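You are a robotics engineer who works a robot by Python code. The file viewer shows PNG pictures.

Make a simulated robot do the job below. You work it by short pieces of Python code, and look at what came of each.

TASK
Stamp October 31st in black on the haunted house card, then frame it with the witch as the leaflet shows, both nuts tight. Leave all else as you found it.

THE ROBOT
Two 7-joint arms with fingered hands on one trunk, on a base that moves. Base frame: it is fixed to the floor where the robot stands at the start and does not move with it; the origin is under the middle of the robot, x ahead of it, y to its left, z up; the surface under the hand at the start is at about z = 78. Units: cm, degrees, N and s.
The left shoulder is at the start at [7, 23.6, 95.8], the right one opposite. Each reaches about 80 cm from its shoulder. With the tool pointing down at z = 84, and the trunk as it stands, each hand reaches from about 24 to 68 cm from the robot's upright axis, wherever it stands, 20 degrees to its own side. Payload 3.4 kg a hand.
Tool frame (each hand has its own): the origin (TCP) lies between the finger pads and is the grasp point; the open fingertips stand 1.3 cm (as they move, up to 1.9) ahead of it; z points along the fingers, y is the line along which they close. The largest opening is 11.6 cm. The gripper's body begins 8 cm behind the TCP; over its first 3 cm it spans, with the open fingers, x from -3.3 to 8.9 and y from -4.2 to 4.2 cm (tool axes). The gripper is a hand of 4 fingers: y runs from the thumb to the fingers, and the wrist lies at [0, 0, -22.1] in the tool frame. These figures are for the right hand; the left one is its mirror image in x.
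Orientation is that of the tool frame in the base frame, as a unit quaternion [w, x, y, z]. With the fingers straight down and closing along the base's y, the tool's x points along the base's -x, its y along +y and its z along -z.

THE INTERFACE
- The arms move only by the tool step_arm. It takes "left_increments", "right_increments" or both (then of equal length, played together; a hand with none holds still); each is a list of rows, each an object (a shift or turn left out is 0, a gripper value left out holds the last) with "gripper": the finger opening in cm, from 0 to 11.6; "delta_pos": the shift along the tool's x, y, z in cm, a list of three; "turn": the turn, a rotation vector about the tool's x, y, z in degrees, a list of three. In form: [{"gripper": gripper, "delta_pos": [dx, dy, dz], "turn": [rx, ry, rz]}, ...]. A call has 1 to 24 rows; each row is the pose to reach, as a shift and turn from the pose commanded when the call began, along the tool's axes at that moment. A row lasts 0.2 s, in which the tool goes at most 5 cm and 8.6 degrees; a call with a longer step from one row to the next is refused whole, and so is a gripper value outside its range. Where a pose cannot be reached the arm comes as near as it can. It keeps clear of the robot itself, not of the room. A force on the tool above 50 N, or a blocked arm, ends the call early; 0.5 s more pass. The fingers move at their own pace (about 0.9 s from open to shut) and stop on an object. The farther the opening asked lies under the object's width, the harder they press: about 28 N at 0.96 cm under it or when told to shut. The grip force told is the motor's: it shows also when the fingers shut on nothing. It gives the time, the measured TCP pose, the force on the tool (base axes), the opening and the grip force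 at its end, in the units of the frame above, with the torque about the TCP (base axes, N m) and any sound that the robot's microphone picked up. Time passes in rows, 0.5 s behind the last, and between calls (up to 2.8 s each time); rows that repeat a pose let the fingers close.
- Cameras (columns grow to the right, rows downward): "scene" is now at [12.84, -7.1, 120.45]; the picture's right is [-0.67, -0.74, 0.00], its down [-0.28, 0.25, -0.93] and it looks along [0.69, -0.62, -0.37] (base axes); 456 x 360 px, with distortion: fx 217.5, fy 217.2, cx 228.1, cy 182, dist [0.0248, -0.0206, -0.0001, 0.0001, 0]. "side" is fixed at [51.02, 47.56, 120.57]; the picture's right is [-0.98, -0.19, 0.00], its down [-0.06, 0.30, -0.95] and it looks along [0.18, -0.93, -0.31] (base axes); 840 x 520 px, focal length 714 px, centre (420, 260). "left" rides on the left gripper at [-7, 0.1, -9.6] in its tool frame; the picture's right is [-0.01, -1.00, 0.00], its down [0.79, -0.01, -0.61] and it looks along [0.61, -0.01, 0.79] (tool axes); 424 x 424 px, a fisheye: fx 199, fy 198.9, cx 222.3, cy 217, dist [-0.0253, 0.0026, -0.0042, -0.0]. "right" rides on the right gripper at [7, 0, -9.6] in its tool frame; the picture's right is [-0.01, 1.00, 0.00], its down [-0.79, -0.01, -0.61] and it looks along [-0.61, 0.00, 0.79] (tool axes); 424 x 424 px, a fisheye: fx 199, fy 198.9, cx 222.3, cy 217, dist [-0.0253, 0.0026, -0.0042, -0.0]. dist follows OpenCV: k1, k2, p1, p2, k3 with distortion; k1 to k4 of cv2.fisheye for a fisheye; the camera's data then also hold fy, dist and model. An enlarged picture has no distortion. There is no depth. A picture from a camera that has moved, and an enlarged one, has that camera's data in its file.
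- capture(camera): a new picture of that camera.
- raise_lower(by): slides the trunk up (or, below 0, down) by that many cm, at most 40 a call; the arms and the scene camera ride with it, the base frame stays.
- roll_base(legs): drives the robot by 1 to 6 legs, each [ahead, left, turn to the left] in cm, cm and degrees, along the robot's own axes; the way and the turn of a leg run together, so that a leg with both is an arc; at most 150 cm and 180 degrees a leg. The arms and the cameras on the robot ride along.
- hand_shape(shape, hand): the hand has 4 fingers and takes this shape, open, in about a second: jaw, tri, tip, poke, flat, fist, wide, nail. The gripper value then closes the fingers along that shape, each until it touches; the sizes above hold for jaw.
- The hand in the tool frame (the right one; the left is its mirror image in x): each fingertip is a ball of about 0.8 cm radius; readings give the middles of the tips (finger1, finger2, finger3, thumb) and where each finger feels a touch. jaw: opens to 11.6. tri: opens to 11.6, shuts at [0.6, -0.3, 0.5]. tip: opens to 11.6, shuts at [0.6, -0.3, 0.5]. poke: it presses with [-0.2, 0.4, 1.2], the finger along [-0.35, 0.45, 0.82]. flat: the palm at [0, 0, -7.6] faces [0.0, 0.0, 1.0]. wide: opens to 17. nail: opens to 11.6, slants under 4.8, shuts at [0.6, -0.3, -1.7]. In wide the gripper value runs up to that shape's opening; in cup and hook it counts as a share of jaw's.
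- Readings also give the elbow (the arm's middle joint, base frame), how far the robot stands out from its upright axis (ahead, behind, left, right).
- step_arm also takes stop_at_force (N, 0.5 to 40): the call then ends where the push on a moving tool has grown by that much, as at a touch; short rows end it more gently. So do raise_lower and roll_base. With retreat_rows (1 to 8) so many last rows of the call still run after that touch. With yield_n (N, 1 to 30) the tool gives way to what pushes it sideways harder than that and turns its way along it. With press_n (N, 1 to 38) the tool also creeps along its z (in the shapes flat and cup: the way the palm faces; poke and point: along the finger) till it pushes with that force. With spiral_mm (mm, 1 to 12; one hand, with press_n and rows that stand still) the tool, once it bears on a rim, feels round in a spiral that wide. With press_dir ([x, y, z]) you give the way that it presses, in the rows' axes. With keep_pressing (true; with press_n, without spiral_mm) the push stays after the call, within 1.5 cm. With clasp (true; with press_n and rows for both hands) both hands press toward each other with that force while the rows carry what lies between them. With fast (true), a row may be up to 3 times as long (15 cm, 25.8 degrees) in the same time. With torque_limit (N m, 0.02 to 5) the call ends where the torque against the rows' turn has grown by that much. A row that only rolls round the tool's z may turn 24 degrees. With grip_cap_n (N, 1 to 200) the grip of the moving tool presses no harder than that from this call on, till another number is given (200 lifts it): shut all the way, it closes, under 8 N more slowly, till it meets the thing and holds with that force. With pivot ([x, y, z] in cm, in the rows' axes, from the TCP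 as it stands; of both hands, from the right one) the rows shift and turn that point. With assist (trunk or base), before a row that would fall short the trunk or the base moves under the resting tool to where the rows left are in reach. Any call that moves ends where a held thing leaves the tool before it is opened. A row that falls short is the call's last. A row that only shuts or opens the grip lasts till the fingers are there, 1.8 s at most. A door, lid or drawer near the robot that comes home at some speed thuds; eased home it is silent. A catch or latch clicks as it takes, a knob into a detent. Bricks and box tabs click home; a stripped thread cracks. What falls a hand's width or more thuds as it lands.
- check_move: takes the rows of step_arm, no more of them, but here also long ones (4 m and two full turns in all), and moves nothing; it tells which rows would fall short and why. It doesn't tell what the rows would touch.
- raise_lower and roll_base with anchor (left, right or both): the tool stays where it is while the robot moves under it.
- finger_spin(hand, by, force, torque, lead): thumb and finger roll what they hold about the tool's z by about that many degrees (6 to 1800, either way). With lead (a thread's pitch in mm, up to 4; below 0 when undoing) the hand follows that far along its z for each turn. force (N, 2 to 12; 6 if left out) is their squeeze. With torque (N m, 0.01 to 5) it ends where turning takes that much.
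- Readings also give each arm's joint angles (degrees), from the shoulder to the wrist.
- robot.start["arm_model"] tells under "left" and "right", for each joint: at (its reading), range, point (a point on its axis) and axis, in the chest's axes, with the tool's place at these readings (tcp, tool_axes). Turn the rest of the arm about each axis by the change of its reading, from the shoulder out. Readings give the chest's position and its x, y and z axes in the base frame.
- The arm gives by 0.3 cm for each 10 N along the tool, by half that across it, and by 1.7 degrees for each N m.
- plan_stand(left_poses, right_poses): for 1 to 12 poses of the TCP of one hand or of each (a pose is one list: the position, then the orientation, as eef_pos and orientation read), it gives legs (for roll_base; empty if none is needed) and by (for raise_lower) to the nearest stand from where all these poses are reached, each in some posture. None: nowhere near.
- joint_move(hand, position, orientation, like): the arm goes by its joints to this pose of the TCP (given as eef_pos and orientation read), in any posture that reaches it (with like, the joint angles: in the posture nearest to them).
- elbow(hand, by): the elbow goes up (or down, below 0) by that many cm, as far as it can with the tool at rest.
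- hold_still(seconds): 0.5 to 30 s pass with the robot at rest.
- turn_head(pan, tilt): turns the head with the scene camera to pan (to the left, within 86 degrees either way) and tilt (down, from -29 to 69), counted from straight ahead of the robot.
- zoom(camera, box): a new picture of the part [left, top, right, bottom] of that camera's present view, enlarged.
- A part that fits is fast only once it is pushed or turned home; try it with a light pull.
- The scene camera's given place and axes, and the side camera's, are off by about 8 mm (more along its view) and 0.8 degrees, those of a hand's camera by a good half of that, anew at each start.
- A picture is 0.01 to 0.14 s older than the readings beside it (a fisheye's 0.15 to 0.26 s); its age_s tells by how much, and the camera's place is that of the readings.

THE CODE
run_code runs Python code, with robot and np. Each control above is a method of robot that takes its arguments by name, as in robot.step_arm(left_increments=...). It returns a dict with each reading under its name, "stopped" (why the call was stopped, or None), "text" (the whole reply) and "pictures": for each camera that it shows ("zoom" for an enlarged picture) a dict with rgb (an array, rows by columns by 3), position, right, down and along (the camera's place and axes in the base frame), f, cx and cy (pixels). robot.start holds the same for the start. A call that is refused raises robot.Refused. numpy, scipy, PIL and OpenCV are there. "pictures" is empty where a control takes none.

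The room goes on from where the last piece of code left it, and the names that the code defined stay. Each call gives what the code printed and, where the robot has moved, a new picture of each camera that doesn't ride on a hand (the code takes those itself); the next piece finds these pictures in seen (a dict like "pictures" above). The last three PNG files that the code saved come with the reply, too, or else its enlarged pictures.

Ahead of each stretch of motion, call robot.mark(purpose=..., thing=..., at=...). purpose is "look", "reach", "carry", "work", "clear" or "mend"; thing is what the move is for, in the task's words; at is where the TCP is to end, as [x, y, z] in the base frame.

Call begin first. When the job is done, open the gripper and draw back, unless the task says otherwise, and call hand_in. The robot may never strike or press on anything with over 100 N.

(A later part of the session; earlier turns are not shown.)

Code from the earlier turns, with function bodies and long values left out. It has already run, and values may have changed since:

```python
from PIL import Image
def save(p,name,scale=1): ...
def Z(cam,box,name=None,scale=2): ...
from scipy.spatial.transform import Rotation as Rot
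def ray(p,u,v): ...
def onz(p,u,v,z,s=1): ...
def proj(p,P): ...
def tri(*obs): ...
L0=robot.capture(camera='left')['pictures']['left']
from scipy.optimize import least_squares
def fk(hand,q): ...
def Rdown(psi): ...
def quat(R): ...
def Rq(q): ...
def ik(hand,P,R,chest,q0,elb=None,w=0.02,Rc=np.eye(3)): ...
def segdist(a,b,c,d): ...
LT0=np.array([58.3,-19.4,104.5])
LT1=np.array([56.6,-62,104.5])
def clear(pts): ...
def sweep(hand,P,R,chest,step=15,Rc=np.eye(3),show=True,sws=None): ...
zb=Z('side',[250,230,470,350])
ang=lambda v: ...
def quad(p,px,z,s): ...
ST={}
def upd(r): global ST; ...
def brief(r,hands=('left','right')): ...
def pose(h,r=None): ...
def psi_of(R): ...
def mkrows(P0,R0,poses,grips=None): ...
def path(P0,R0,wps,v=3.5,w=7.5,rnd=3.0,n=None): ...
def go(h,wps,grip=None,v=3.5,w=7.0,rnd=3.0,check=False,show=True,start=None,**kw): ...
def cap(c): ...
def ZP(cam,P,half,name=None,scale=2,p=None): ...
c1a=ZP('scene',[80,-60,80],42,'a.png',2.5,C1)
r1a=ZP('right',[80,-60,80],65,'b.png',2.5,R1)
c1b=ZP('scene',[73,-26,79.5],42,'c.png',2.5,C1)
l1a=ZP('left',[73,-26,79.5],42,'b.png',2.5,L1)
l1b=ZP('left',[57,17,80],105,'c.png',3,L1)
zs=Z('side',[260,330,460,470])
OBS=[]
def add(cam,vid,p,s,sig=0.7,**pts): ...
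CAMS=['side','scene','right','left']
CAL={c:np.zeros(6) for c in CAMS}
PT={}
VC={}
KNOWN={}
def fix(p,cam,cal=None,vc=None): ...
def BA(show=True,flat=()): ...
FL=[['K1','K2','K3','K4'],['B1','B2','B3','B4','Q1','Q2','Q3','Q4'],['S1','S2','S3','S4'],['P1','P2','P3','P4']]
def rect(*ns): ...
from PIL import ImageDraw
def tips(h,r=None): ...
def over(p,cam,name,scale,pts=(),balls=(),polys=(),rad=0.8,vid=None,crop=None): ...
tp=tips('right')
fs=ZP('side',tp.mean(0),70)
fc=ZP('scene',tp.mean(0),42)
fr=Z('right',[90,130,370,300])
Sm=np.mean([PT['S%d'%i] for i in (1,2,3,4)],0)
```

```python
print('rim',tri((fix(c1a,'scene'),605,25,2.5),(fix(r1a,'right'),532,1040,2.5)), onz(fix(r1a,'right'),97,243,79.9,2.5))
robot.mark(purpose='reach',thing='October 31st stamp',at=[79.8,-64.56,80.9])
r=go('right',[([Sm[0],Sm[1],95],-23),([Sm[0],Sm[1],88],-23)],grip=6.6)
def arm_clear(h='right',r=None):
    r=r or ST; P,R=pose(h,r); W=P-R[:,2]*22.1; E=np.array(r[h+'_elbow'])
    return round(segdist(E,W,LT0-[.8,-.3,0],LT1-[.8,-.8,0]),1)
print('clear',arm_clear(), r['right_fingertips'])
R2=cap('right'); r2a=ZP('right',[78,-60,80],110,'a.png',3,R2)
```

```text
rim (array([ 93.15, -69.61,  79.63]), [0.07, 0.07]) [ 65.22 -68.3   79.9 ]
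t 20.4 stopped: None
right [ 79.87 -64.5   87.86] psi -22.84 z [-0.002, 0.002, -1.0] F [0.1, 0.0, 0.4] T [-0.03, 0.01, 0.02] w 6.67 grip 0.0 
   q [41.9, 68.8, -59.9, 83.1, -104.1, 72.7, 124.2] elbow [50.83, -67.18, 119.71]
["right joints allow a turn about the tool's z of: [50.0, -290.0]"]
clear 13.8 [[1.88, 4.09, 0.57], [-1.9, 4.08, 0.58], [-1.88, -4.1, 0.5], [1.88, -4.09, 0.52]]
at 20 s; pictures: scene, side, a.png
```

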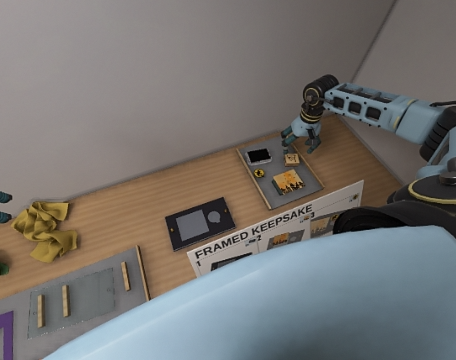

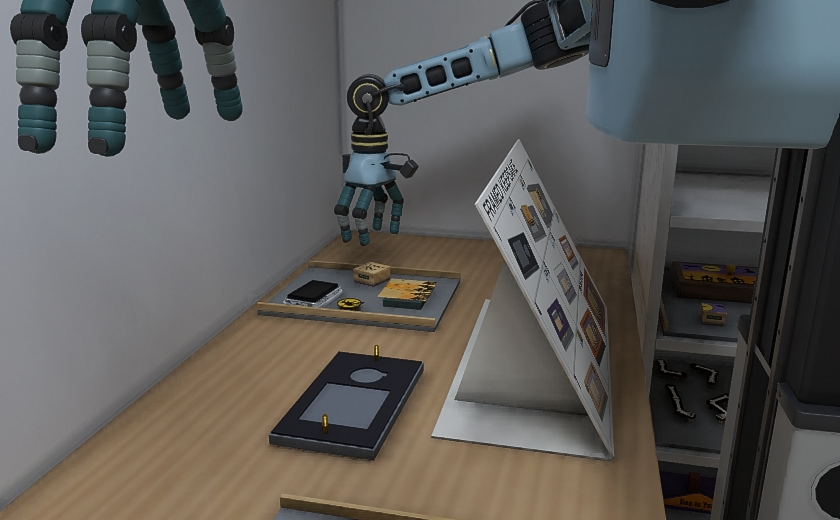

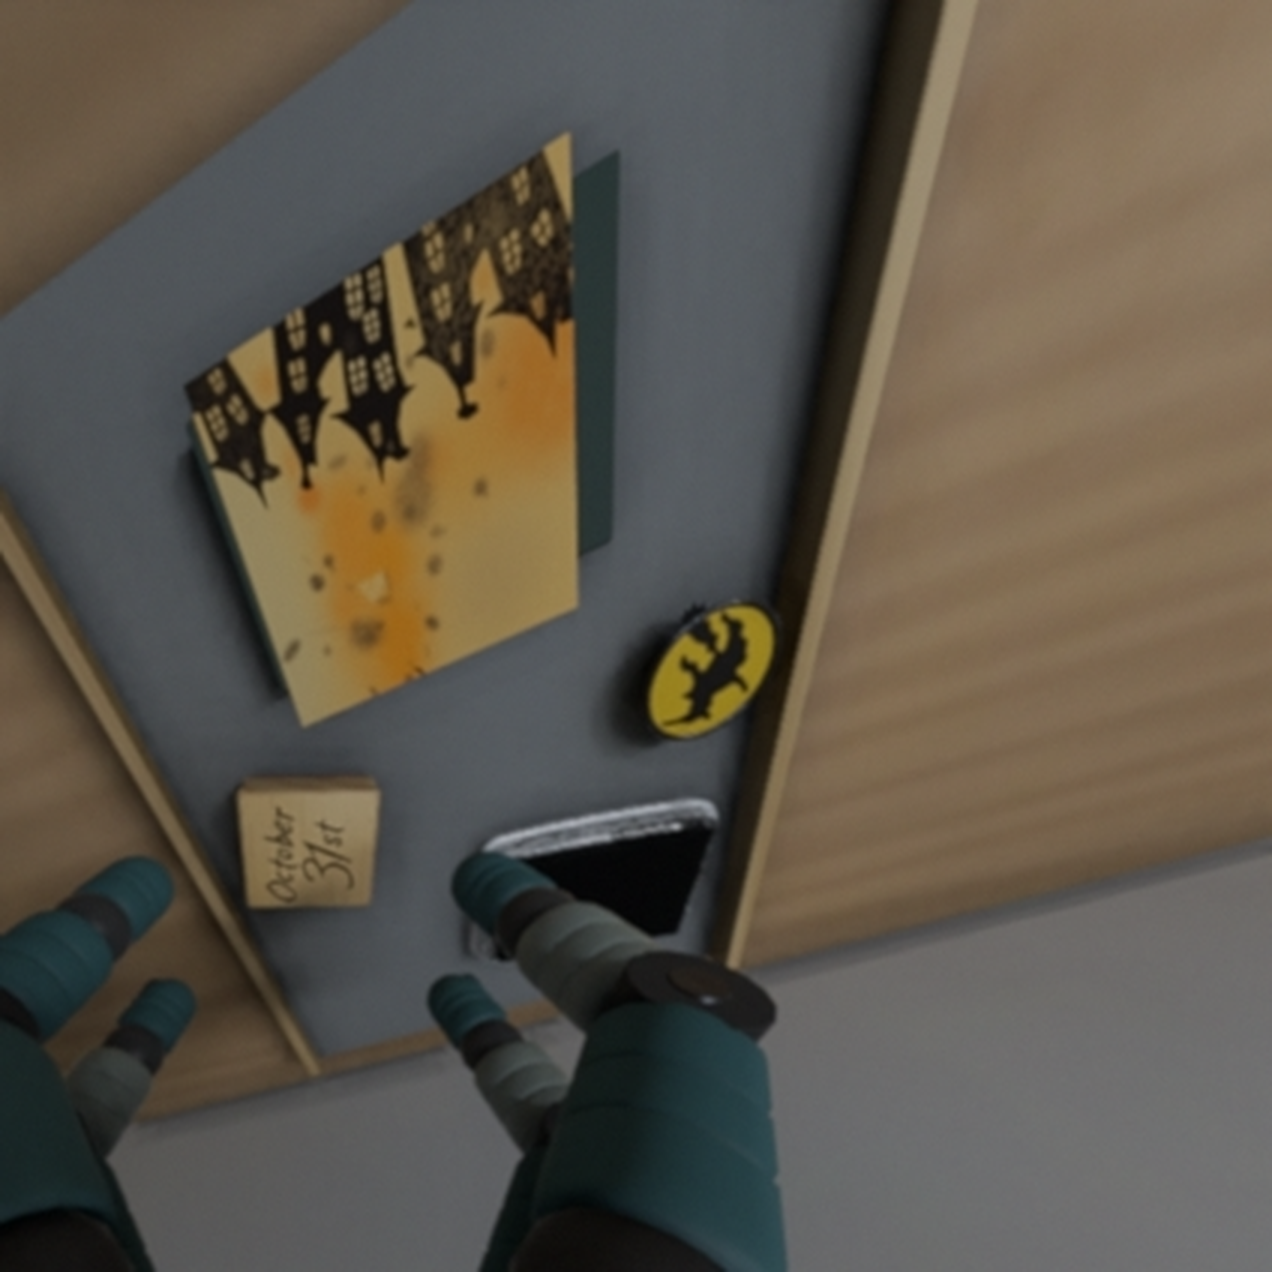

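```python
add('right','R2',r2a,3,K1=(578,606),K2=(570,131),K3=(184,385),K4=(303,728),S1=(370,905),S2=(379,792),S3=(237,791),S4=(249,907))
BA(show=False,flat=FL)
for k in 'SPKBQ': rect(*[k+str(i) for i in (1,2,3,4)])
r2b=ZP('right',[79.8,-64.5,81.2],40,None,3,R2)
over(r2b,'right','a.png',2.5,polys=[[PT['S%d'%i] for i in (1,2,3,4)]],vid='R2')
q=fix(r2a,'right',vc=VC['R2'])
print('block',[onz(q,u,v,79.88,3) for u,v in [(619,149),(611,540),(189,424),(279,697)]])
print('rim',[onz(q,u,v,79.85,3) for u,v in [(322,1072),(10,500)]])
w1=ZP('side',[79.8,-64.5,80.2],70,'b.png',1.5)
```

```text
rms 0.49
side [ 0.3   0.11 -0.57 -0.23  0.26 -0.09] +- [0.21 0.21 0.26 0.11 0.11 0.11]
scene [ 0.27  0.53 -1.13  0.23 -0.18 -0.35] +- [0.15 0.17 0.15 0.16 0.14 0.13]
right [-0.23 -0.08  0.31 -0.27  0.07  0.12] +- [0.05 0.05 0.06 0.14 0.14 0.14]
left [ 0.17  0.17 -0.32  0.32 -0.28  0.01] +- [0.16 0.18 0.2  0.19 0.15 0.15]
S1 mid [ 79.85 -64.52  81.27] [(4.39, 157.6), (4.75, -113.5), (4.45, -23.6), (4.84, 67.2)]
P1 mid [ 86.97 -54.45  80.45] [(4.93, 167.8), (7.59, -101.8), (4.94, -13.2), (7.67, 78.2)]
K1 mid [ 72.38 -58.6   80.01] [(7.84, 178.0), (8.69, -92.0), (7.84, -2.3), (8.74, 87.9)]
B1 mid [ 71.92 -24.3   79.54] [(11.48, 176.1), (20.41, -93.8), (11.44, -4.0), (20.44, 86.1)]
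Q1 mid [ 72.11 -21.7   79.55] [(8.06, 176.3), (8.88, -93.6), (7.99, -3.9), (8.91, 85.9)]
block [array([ 69.17, -53.14,  79.88]), array([ 75.31, -53.4 ,  79.88]), array([ 68.84, -63.03,  79.88]), array([ 75.04, -63.5 ,  79.88])]
rim [array([ 93.13, -69.33,  79.85]), array([ 68.07, -68.14,  79.85])]
at 20 s; pictures: a.png, b.png
```

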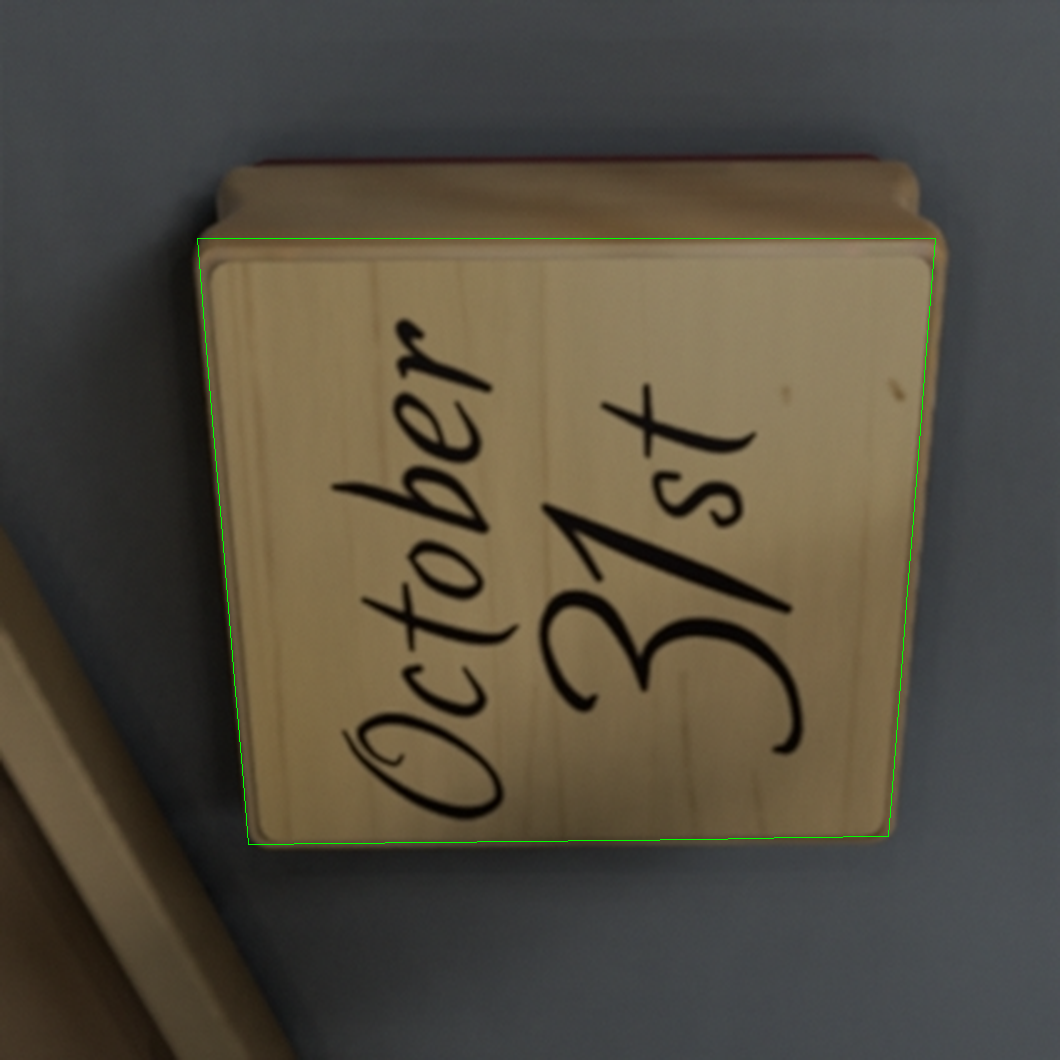

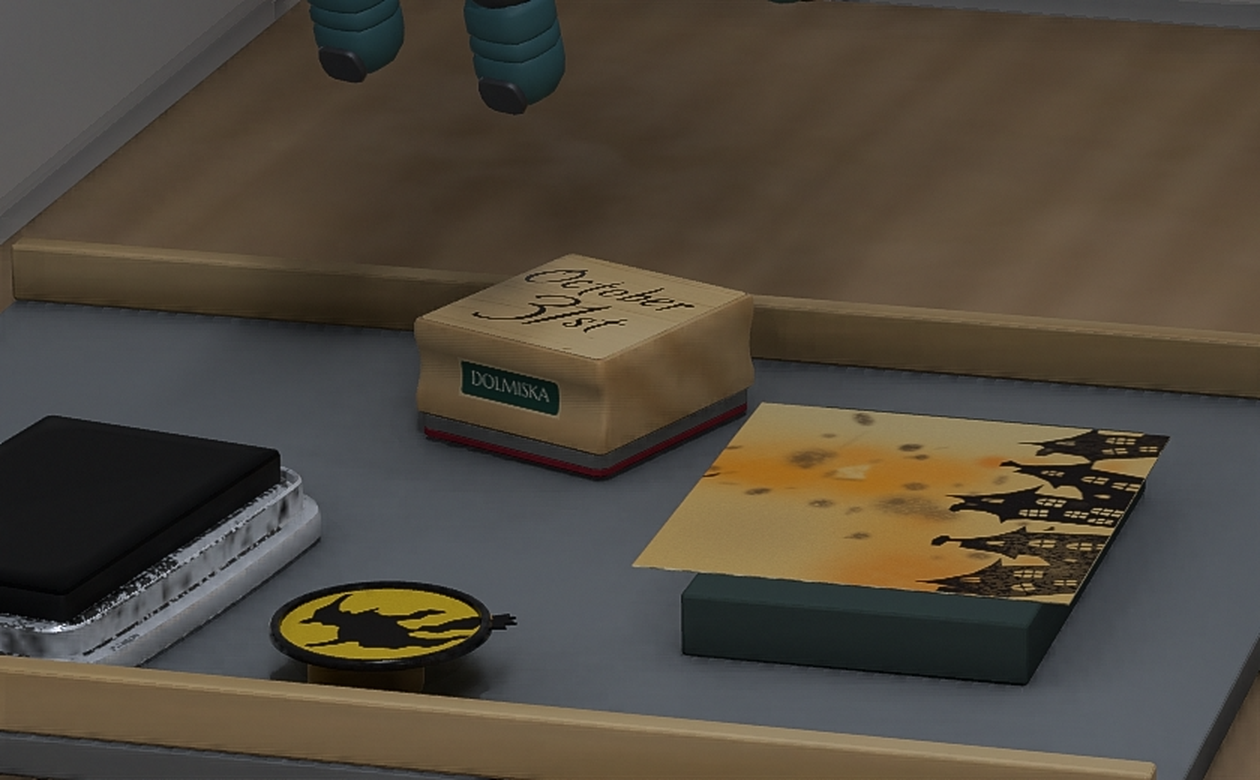

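```python
r=upd(robot.elbow(hand='right',by=5)); brief(r,['right'])
Sg=np.array([79.87,-64.5,81.22])
r=go('right',[([Sg[0],Sg[1],83.2],-23.2),(Sg,-23.2)],grip=5.8,v=1.6,stop_at_force=5)
print('clear',arm_clear(), r['right_fingertips'])
R3=cap('right'); r3a=ZP('right',Sg,70,'a.png',2.5,R3)
w1=ZP('side',[79.8,-64.5,80.8],70,'b.png',1.5)
```

```text
t 21.8 stopped: None
right [ 79.77 -64.48  87.97] psi -22.84 z [0.001, 0.004, -1.0] F [0.7, 0.5, 0.8] T [-0.01, 0.01, 0.01] w 6.66 grip 0.1 
   q [79.5, 70.5, -108.3, 83.5, -90.3, 61.3, 125.9] elbow [52.86, -68.02, 124.76]
t 25.2 stopped: None
right [ 79.95 -64.74  81.33] psi -23.32 z [-0.002, -0.008, -1.0] F [-0.7, 0.4, 3.5] T [-0.16, 0.01, -0.01] w 5.68 grip 0.0 
   q [70.5, 62.5, -109.1, 72.6, -88.6, 52.7, 124.0] elbow [55.66, -66.15, 121.74]
["right joints allow a turn about the tool's z of: [50.0, -290.0]"]
clear 14.4 [[1.92, 3.6, 0.39], [-1.91, 3.76, 0.53], [-1.91, -3.61, 0.34], [1.92, -3.56, 0.41]]
at 25 s; pictures: scene, side, a.png, b.png
```

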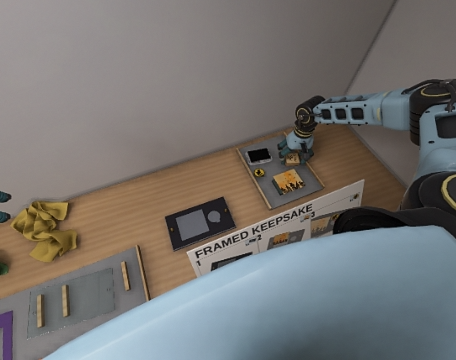

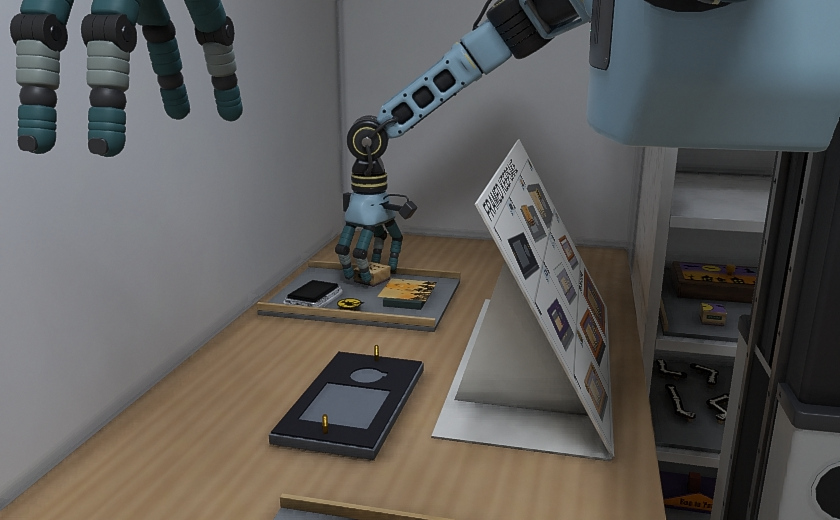

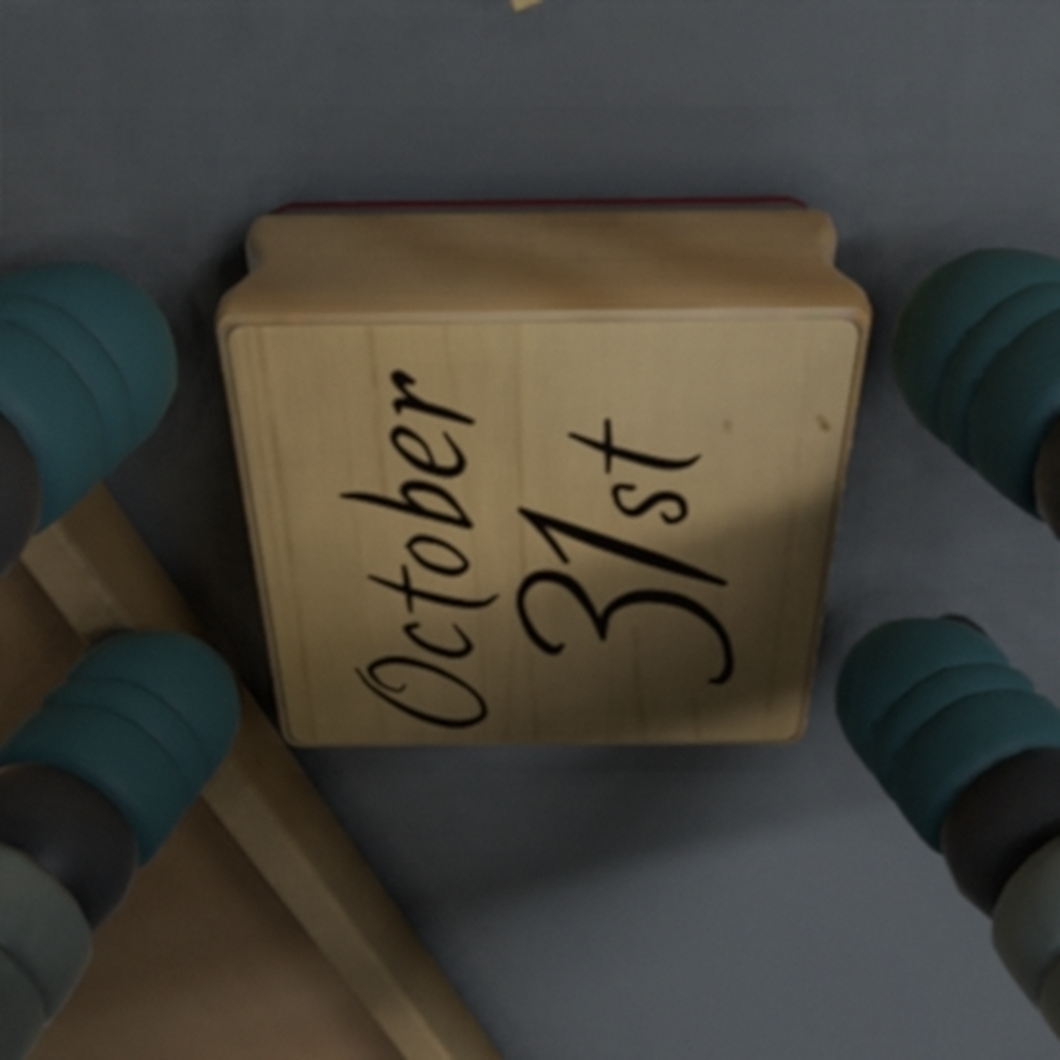

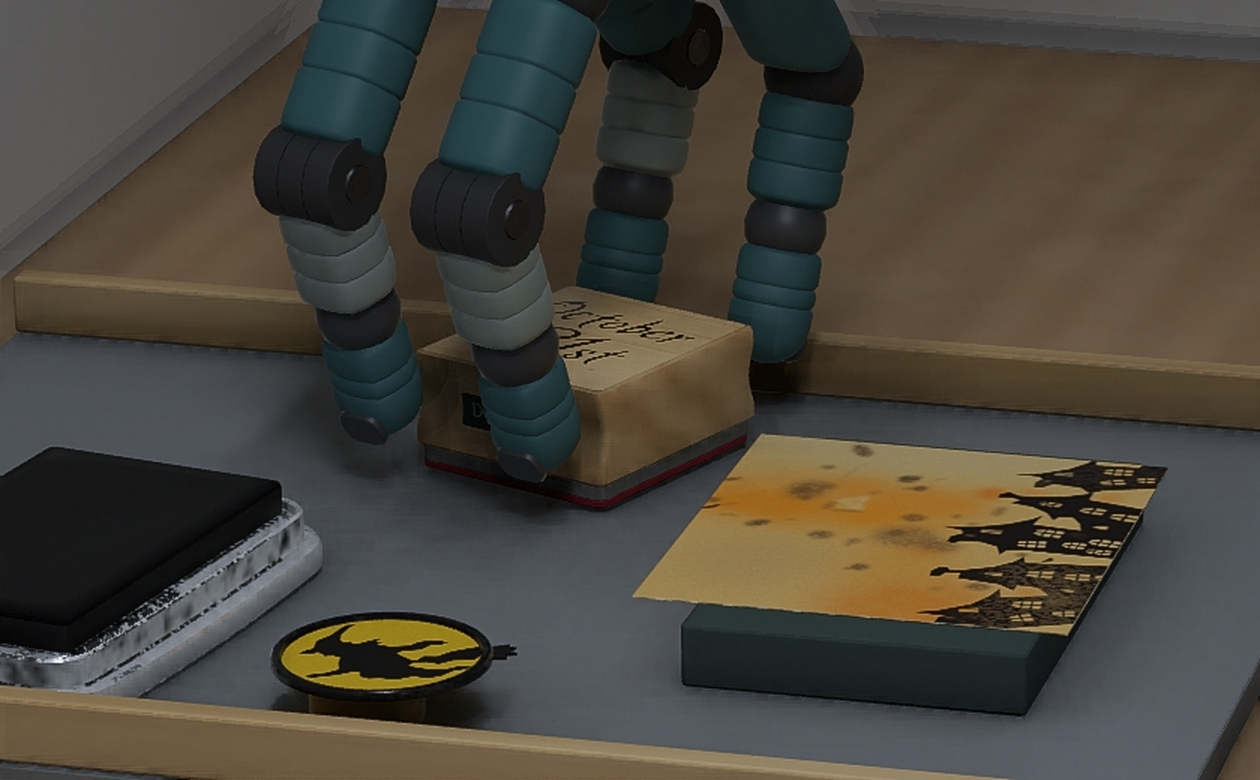

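```python
def rel(h,rows,show=True,**kw):
    r=upd(robot.step_arm(**{h+'_increments':rows},**kw))
    if show: brief(r,[h]); print('   tips',r[h+'_fingertips'], {k:v for k,v in r.items() if 'touch' in k})
    return r
r=rel('right',[{'delta_pos':[.12,.17,0],'gripper':5.2},{'delta_pos':[.12,.17,0],'gripper':3.6},{'delta_pos':[.12,.17,0],'gripper':3.6}])
R3=cap('right'); r3a=ZP('right',Sg,70,'a.png',2.5,R3)
w1=ZP('side',[79.8,-64.5,80.8],70,'b.png',1.5)
```

```text
t 26.2 stopped: None
right [ 79.83 -64.55  81.23] psi -23.32 z [-0.001, -0.006, -1.0] F [-0.6, -0.5, 2.3] T [-0.03, -0.04, -0.03] w 4.57 grip 27.7 
   q [70.5, 62.6, -109.1, 72.9, -88.7, 52.5, 124.3] elbow [55.66, -66.15, 121.74]
["right joints allow a turn about the tool's z of: [50.0, -290.0]"]
   tips [[1.86, 2.95, 0.39], [-1.9, 2.8, 0.38], [-1.93, -2.98, 0.4], [1.94, -2.93, 0.26]] {'right_touch': [[1.9, 2.39, 0.41], [-1.9, 2.35, 0.45], [-1.85, -2.47, 0.41], [1.92, -2.51, 0.33]]}
at 26 s; pictures: scene, side, a.png, b.png
```

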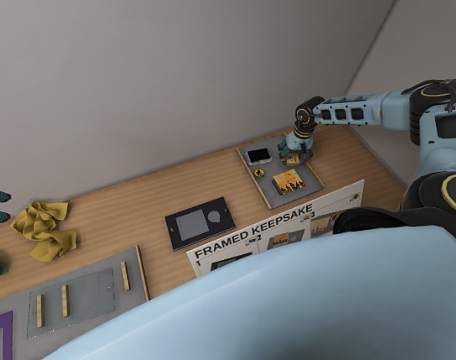

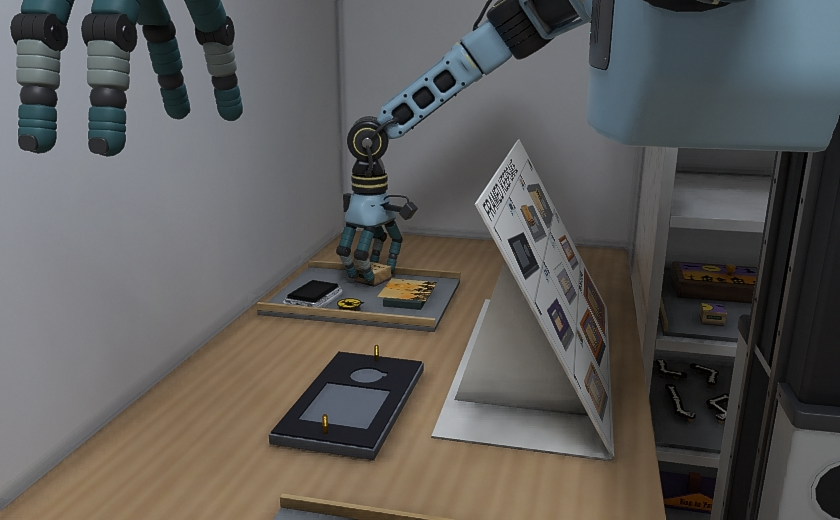

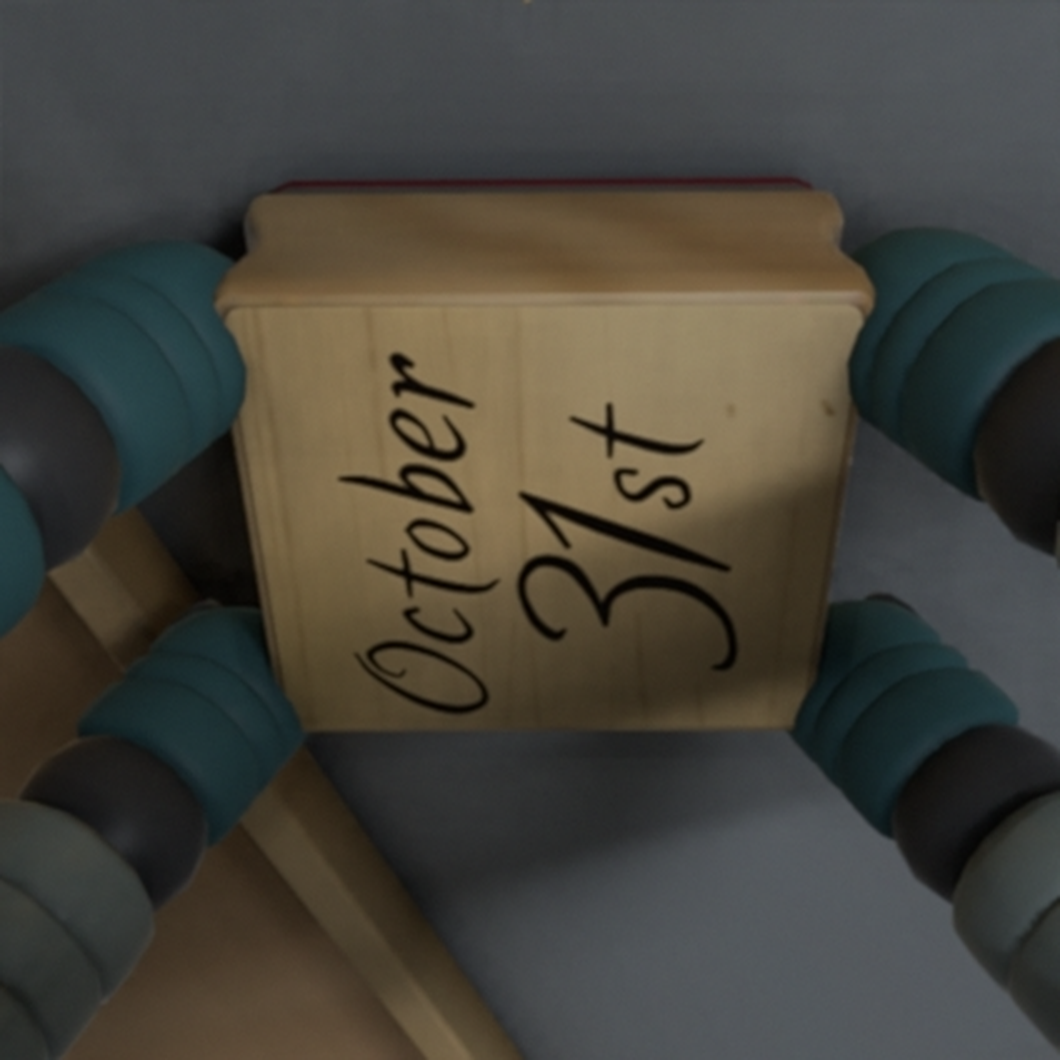

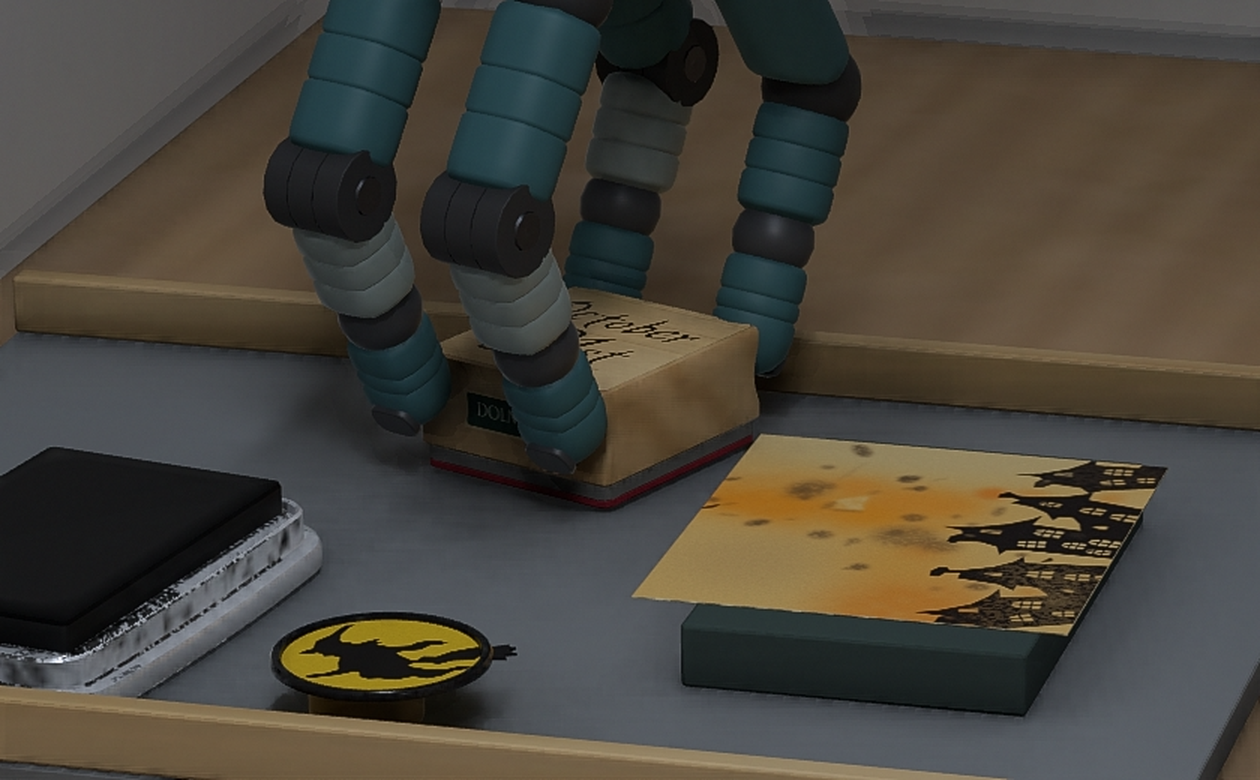

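```python
stamp_home=pose('right')[0].copy()
Pm=np.mean([PT['P%d'%i] for i in (1,2,3,4)],0)
robot.mark(purpose='carry',thing='stamp to the black ink pad',at=[Pm[0],Pm[1],82.75])
P0=pose('right')[0]
r=go('right',[([P0[0]+.2,P0[1]+.4,85],-23),([Pm[0],Pm[1],85.2],-12.5),([Pm[0],Pm[1],83.3],-12.5)],v=2.4,rnd=1.5)
print(r['right_touch'])
R4=cap('right'); r4a=ZP('right',Pm,85,None,2.5,R4); over(r4a,'right','a.png',2.5,polys=[[PT['P%d'%i] for i in (1,2,3,4)]])
w1=ZP('side',Pm+[0,0,1],70,'b.png',1.5)
```

```text
t 28.5 stopped: None
right [ 87.11 -54.46  83.19] psi -12.52 z [0.002, -0.0, -1.0] F [-0.6, 0.3, -0.8] T [0.04, -0.01, -0.01] w 4.56 grip 28.2 
   q [72.6, 46.0, -106.1, 65.4, -89.6, 58.8, 123.0] elbow [61.34, -60.73, 121.04]
["right joints allow a turn about the tool's z of: [50.0, -290.0]"]
[[1.92, 2.43, 0.34], [-1.89, 2.42, 0.33], [-1.89, -2.48, 0.35], [1.92, -2.56, 0.28]]
at 28 s; pictures: scene, side, a.png, b.png
```

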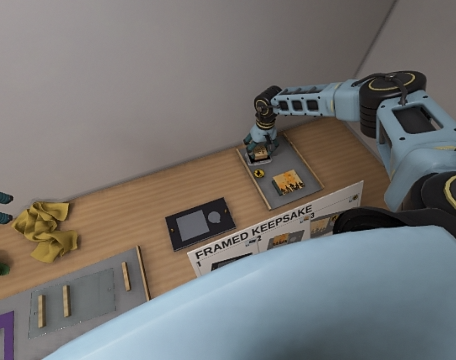

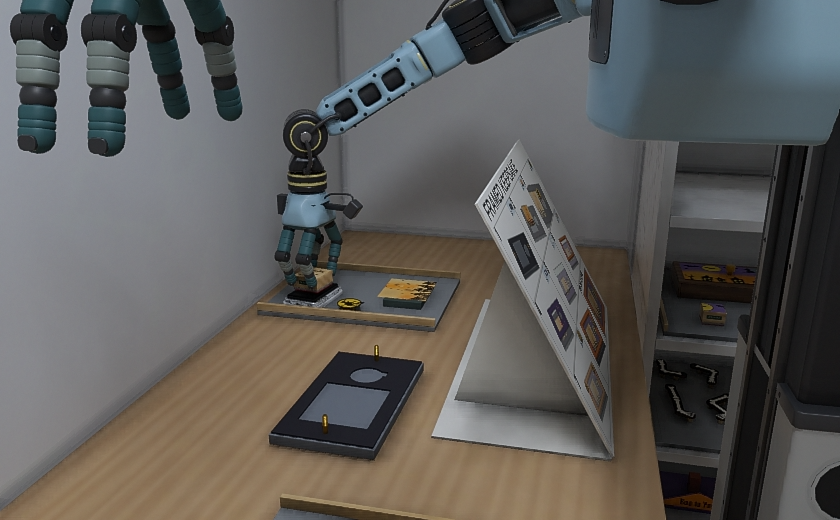

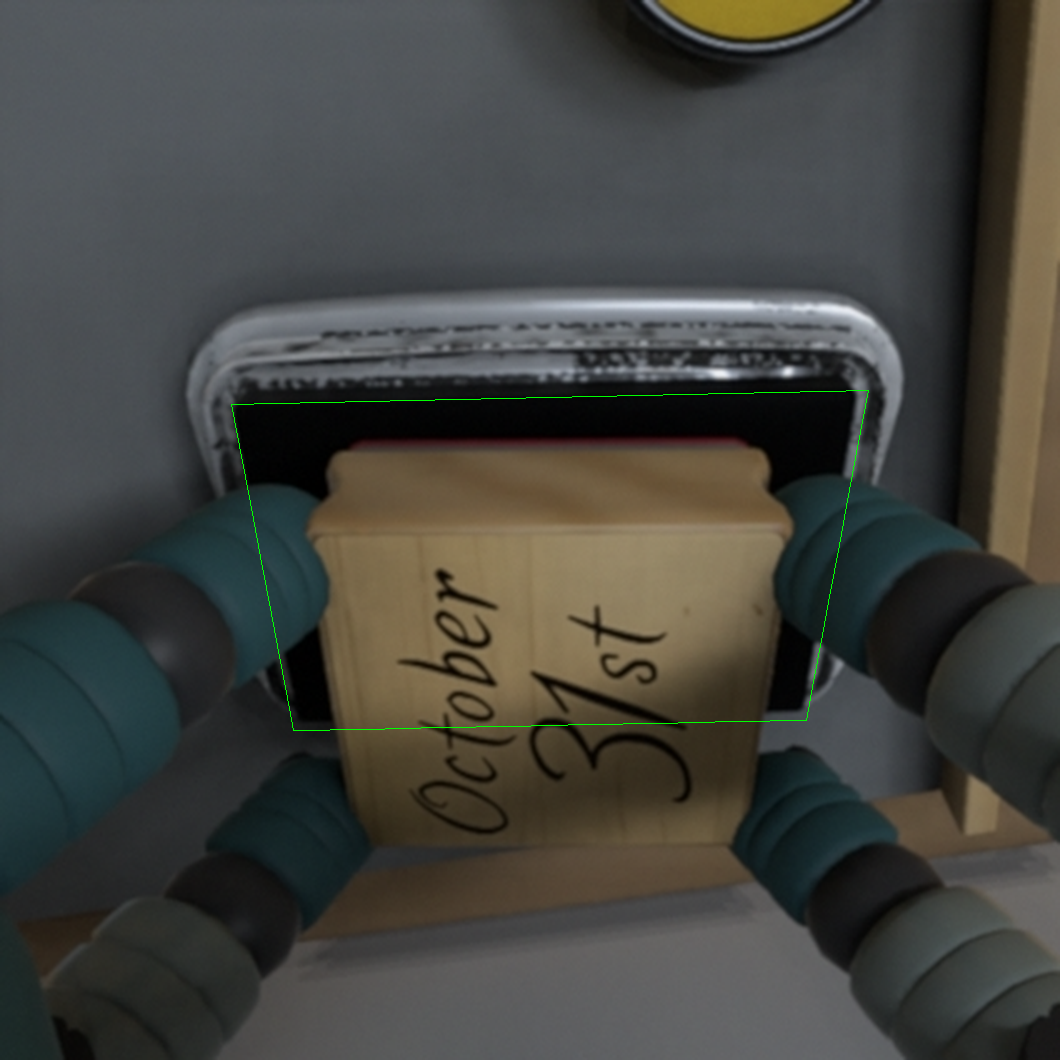

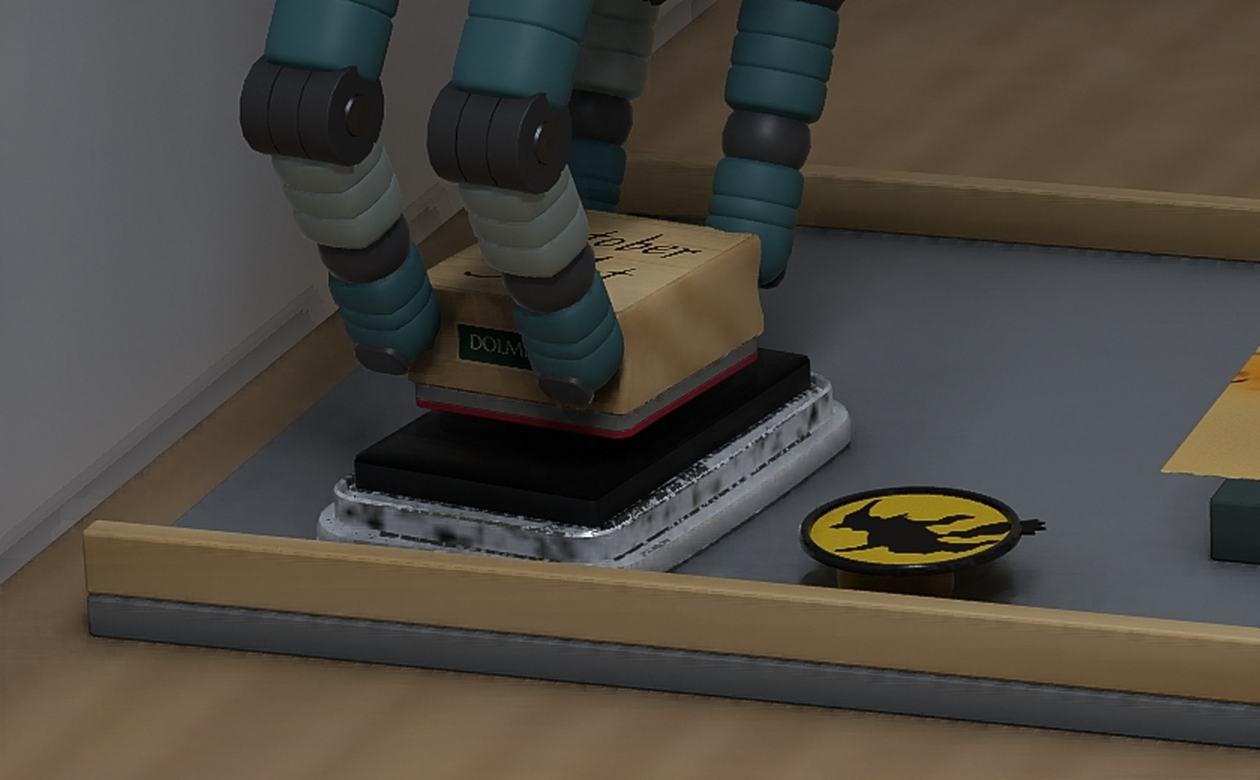

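```python
robot.mark(purpose='work',thing='ink the stamp on the black pad',at=[86.9,-54.45,82.6])
r=rel('right',[{'delta_pos':[.22,0,0.05]}]+[{'delta_pos':[.22,0,0.2]}]*6,press_n=12)
w1=ZP('side',Pm+[0,0,1],70,'b.png',1.5)
```

```text
t 30.0 stopped: None
right [ 86.95 -54.46  82.77] psi -12.52 z [0.006, -0.005, -1.0] F [0.6, -1.4, 11.7] T [-0.1, -0.01, 0.0] w 4.57 grip 28.0 
   q [72.0, 45.6, -106.1, 64.9, -89.9, 58.2, 123.1] elbow [61.28, -60.57, 120.63]
["right joints allow a turn about the tool's z of: [50.0, -290.0]"]
   tips [[1.86, 2.95, 0.39], [-1.94, 2.94, 0.38], [-1.93, -2.98, 0.4], [1.94, -2.93, 0.26]] {'right_touch': [[1.89, 2.41, 0.35], [-1.89, 2.39, 0.39], [-1.87, -2.45, 0.47], [1.92, -2.54, 0.23]]}
at 30 s; pictures: scene, side, b.png
```

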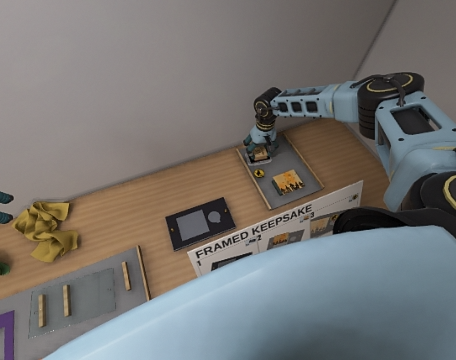

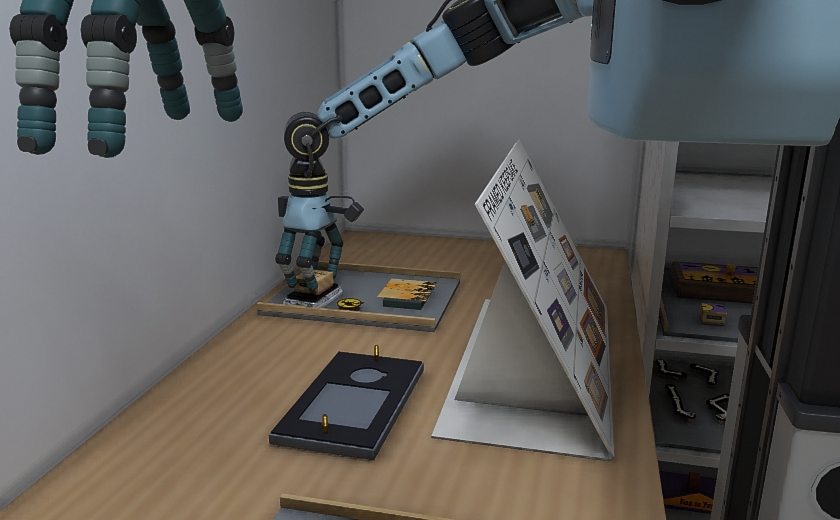

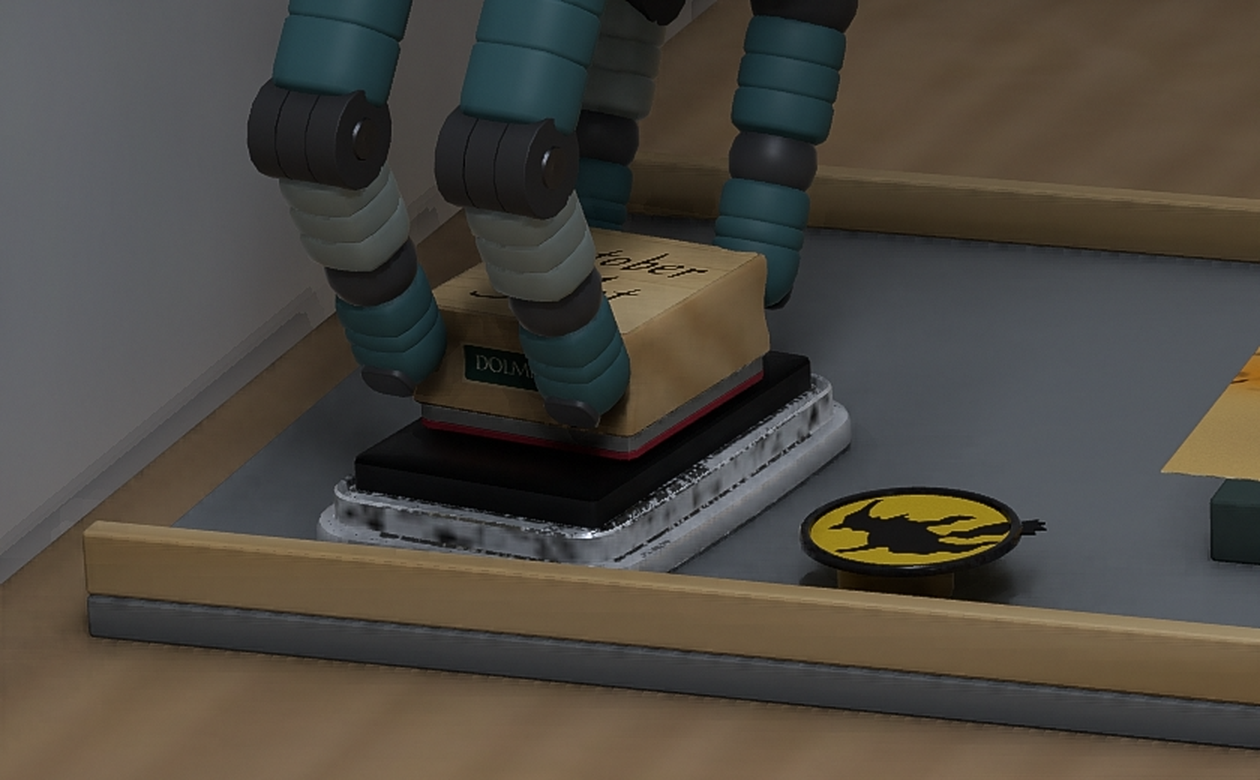

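```python
robot.mark(purpose='carry',thing='inked stamp to the haunted house card',at=[73.45,-58.65,82.35])
P0,R0=pose('right')
r=go('right',[([P0[0],P0[1],85.3],-12.5),([73.45,-58.65,85.6],87.9),([73.45,-58.65,83.3],87.9)],v=2.6,w=8,rnd=1.3,start=(P0-[0,0,.3],Rdown(psi_of(R0))))
print(r['right_touch'],'clear',arm_clear())
R5=cap('right'); r5a=ZP('right',[72.5,-58.6,80],115,None,3,R5); over(r5a,'right','a.png',2.5,polys=[[PT['K%d'%i] for i in (1,2,3,4)]])
w1=ZP('side',[73,-58.6,81],70,'b.png',1.5)
```

```text
t 33.9 stopped: None
right [ 73.52 -58.72  83.  ] psi 87.73 z [0.001, 0.004, -1.0] F [1.0, -0.1, -0.7] T [0.0, 0.04, -0.02] w 4.56 grip 28.1 
   q [71.2, 73.7, -110.1, 99.1, -103.2, 53.2, 32.3] elbow [50.88, -68.39, 123.66]
["right joints allow a turn about the tool's z of: [140.0, -200.0]"]
[[1.91, 2.36, 0.45], [-1.92, 2.37, 0.44], [-1.99, -2.49, 0.38], [1.96, -2.49, 0.24]] clear 11.8
at 34 s; pictures: scene, side, a.png, b.png
```

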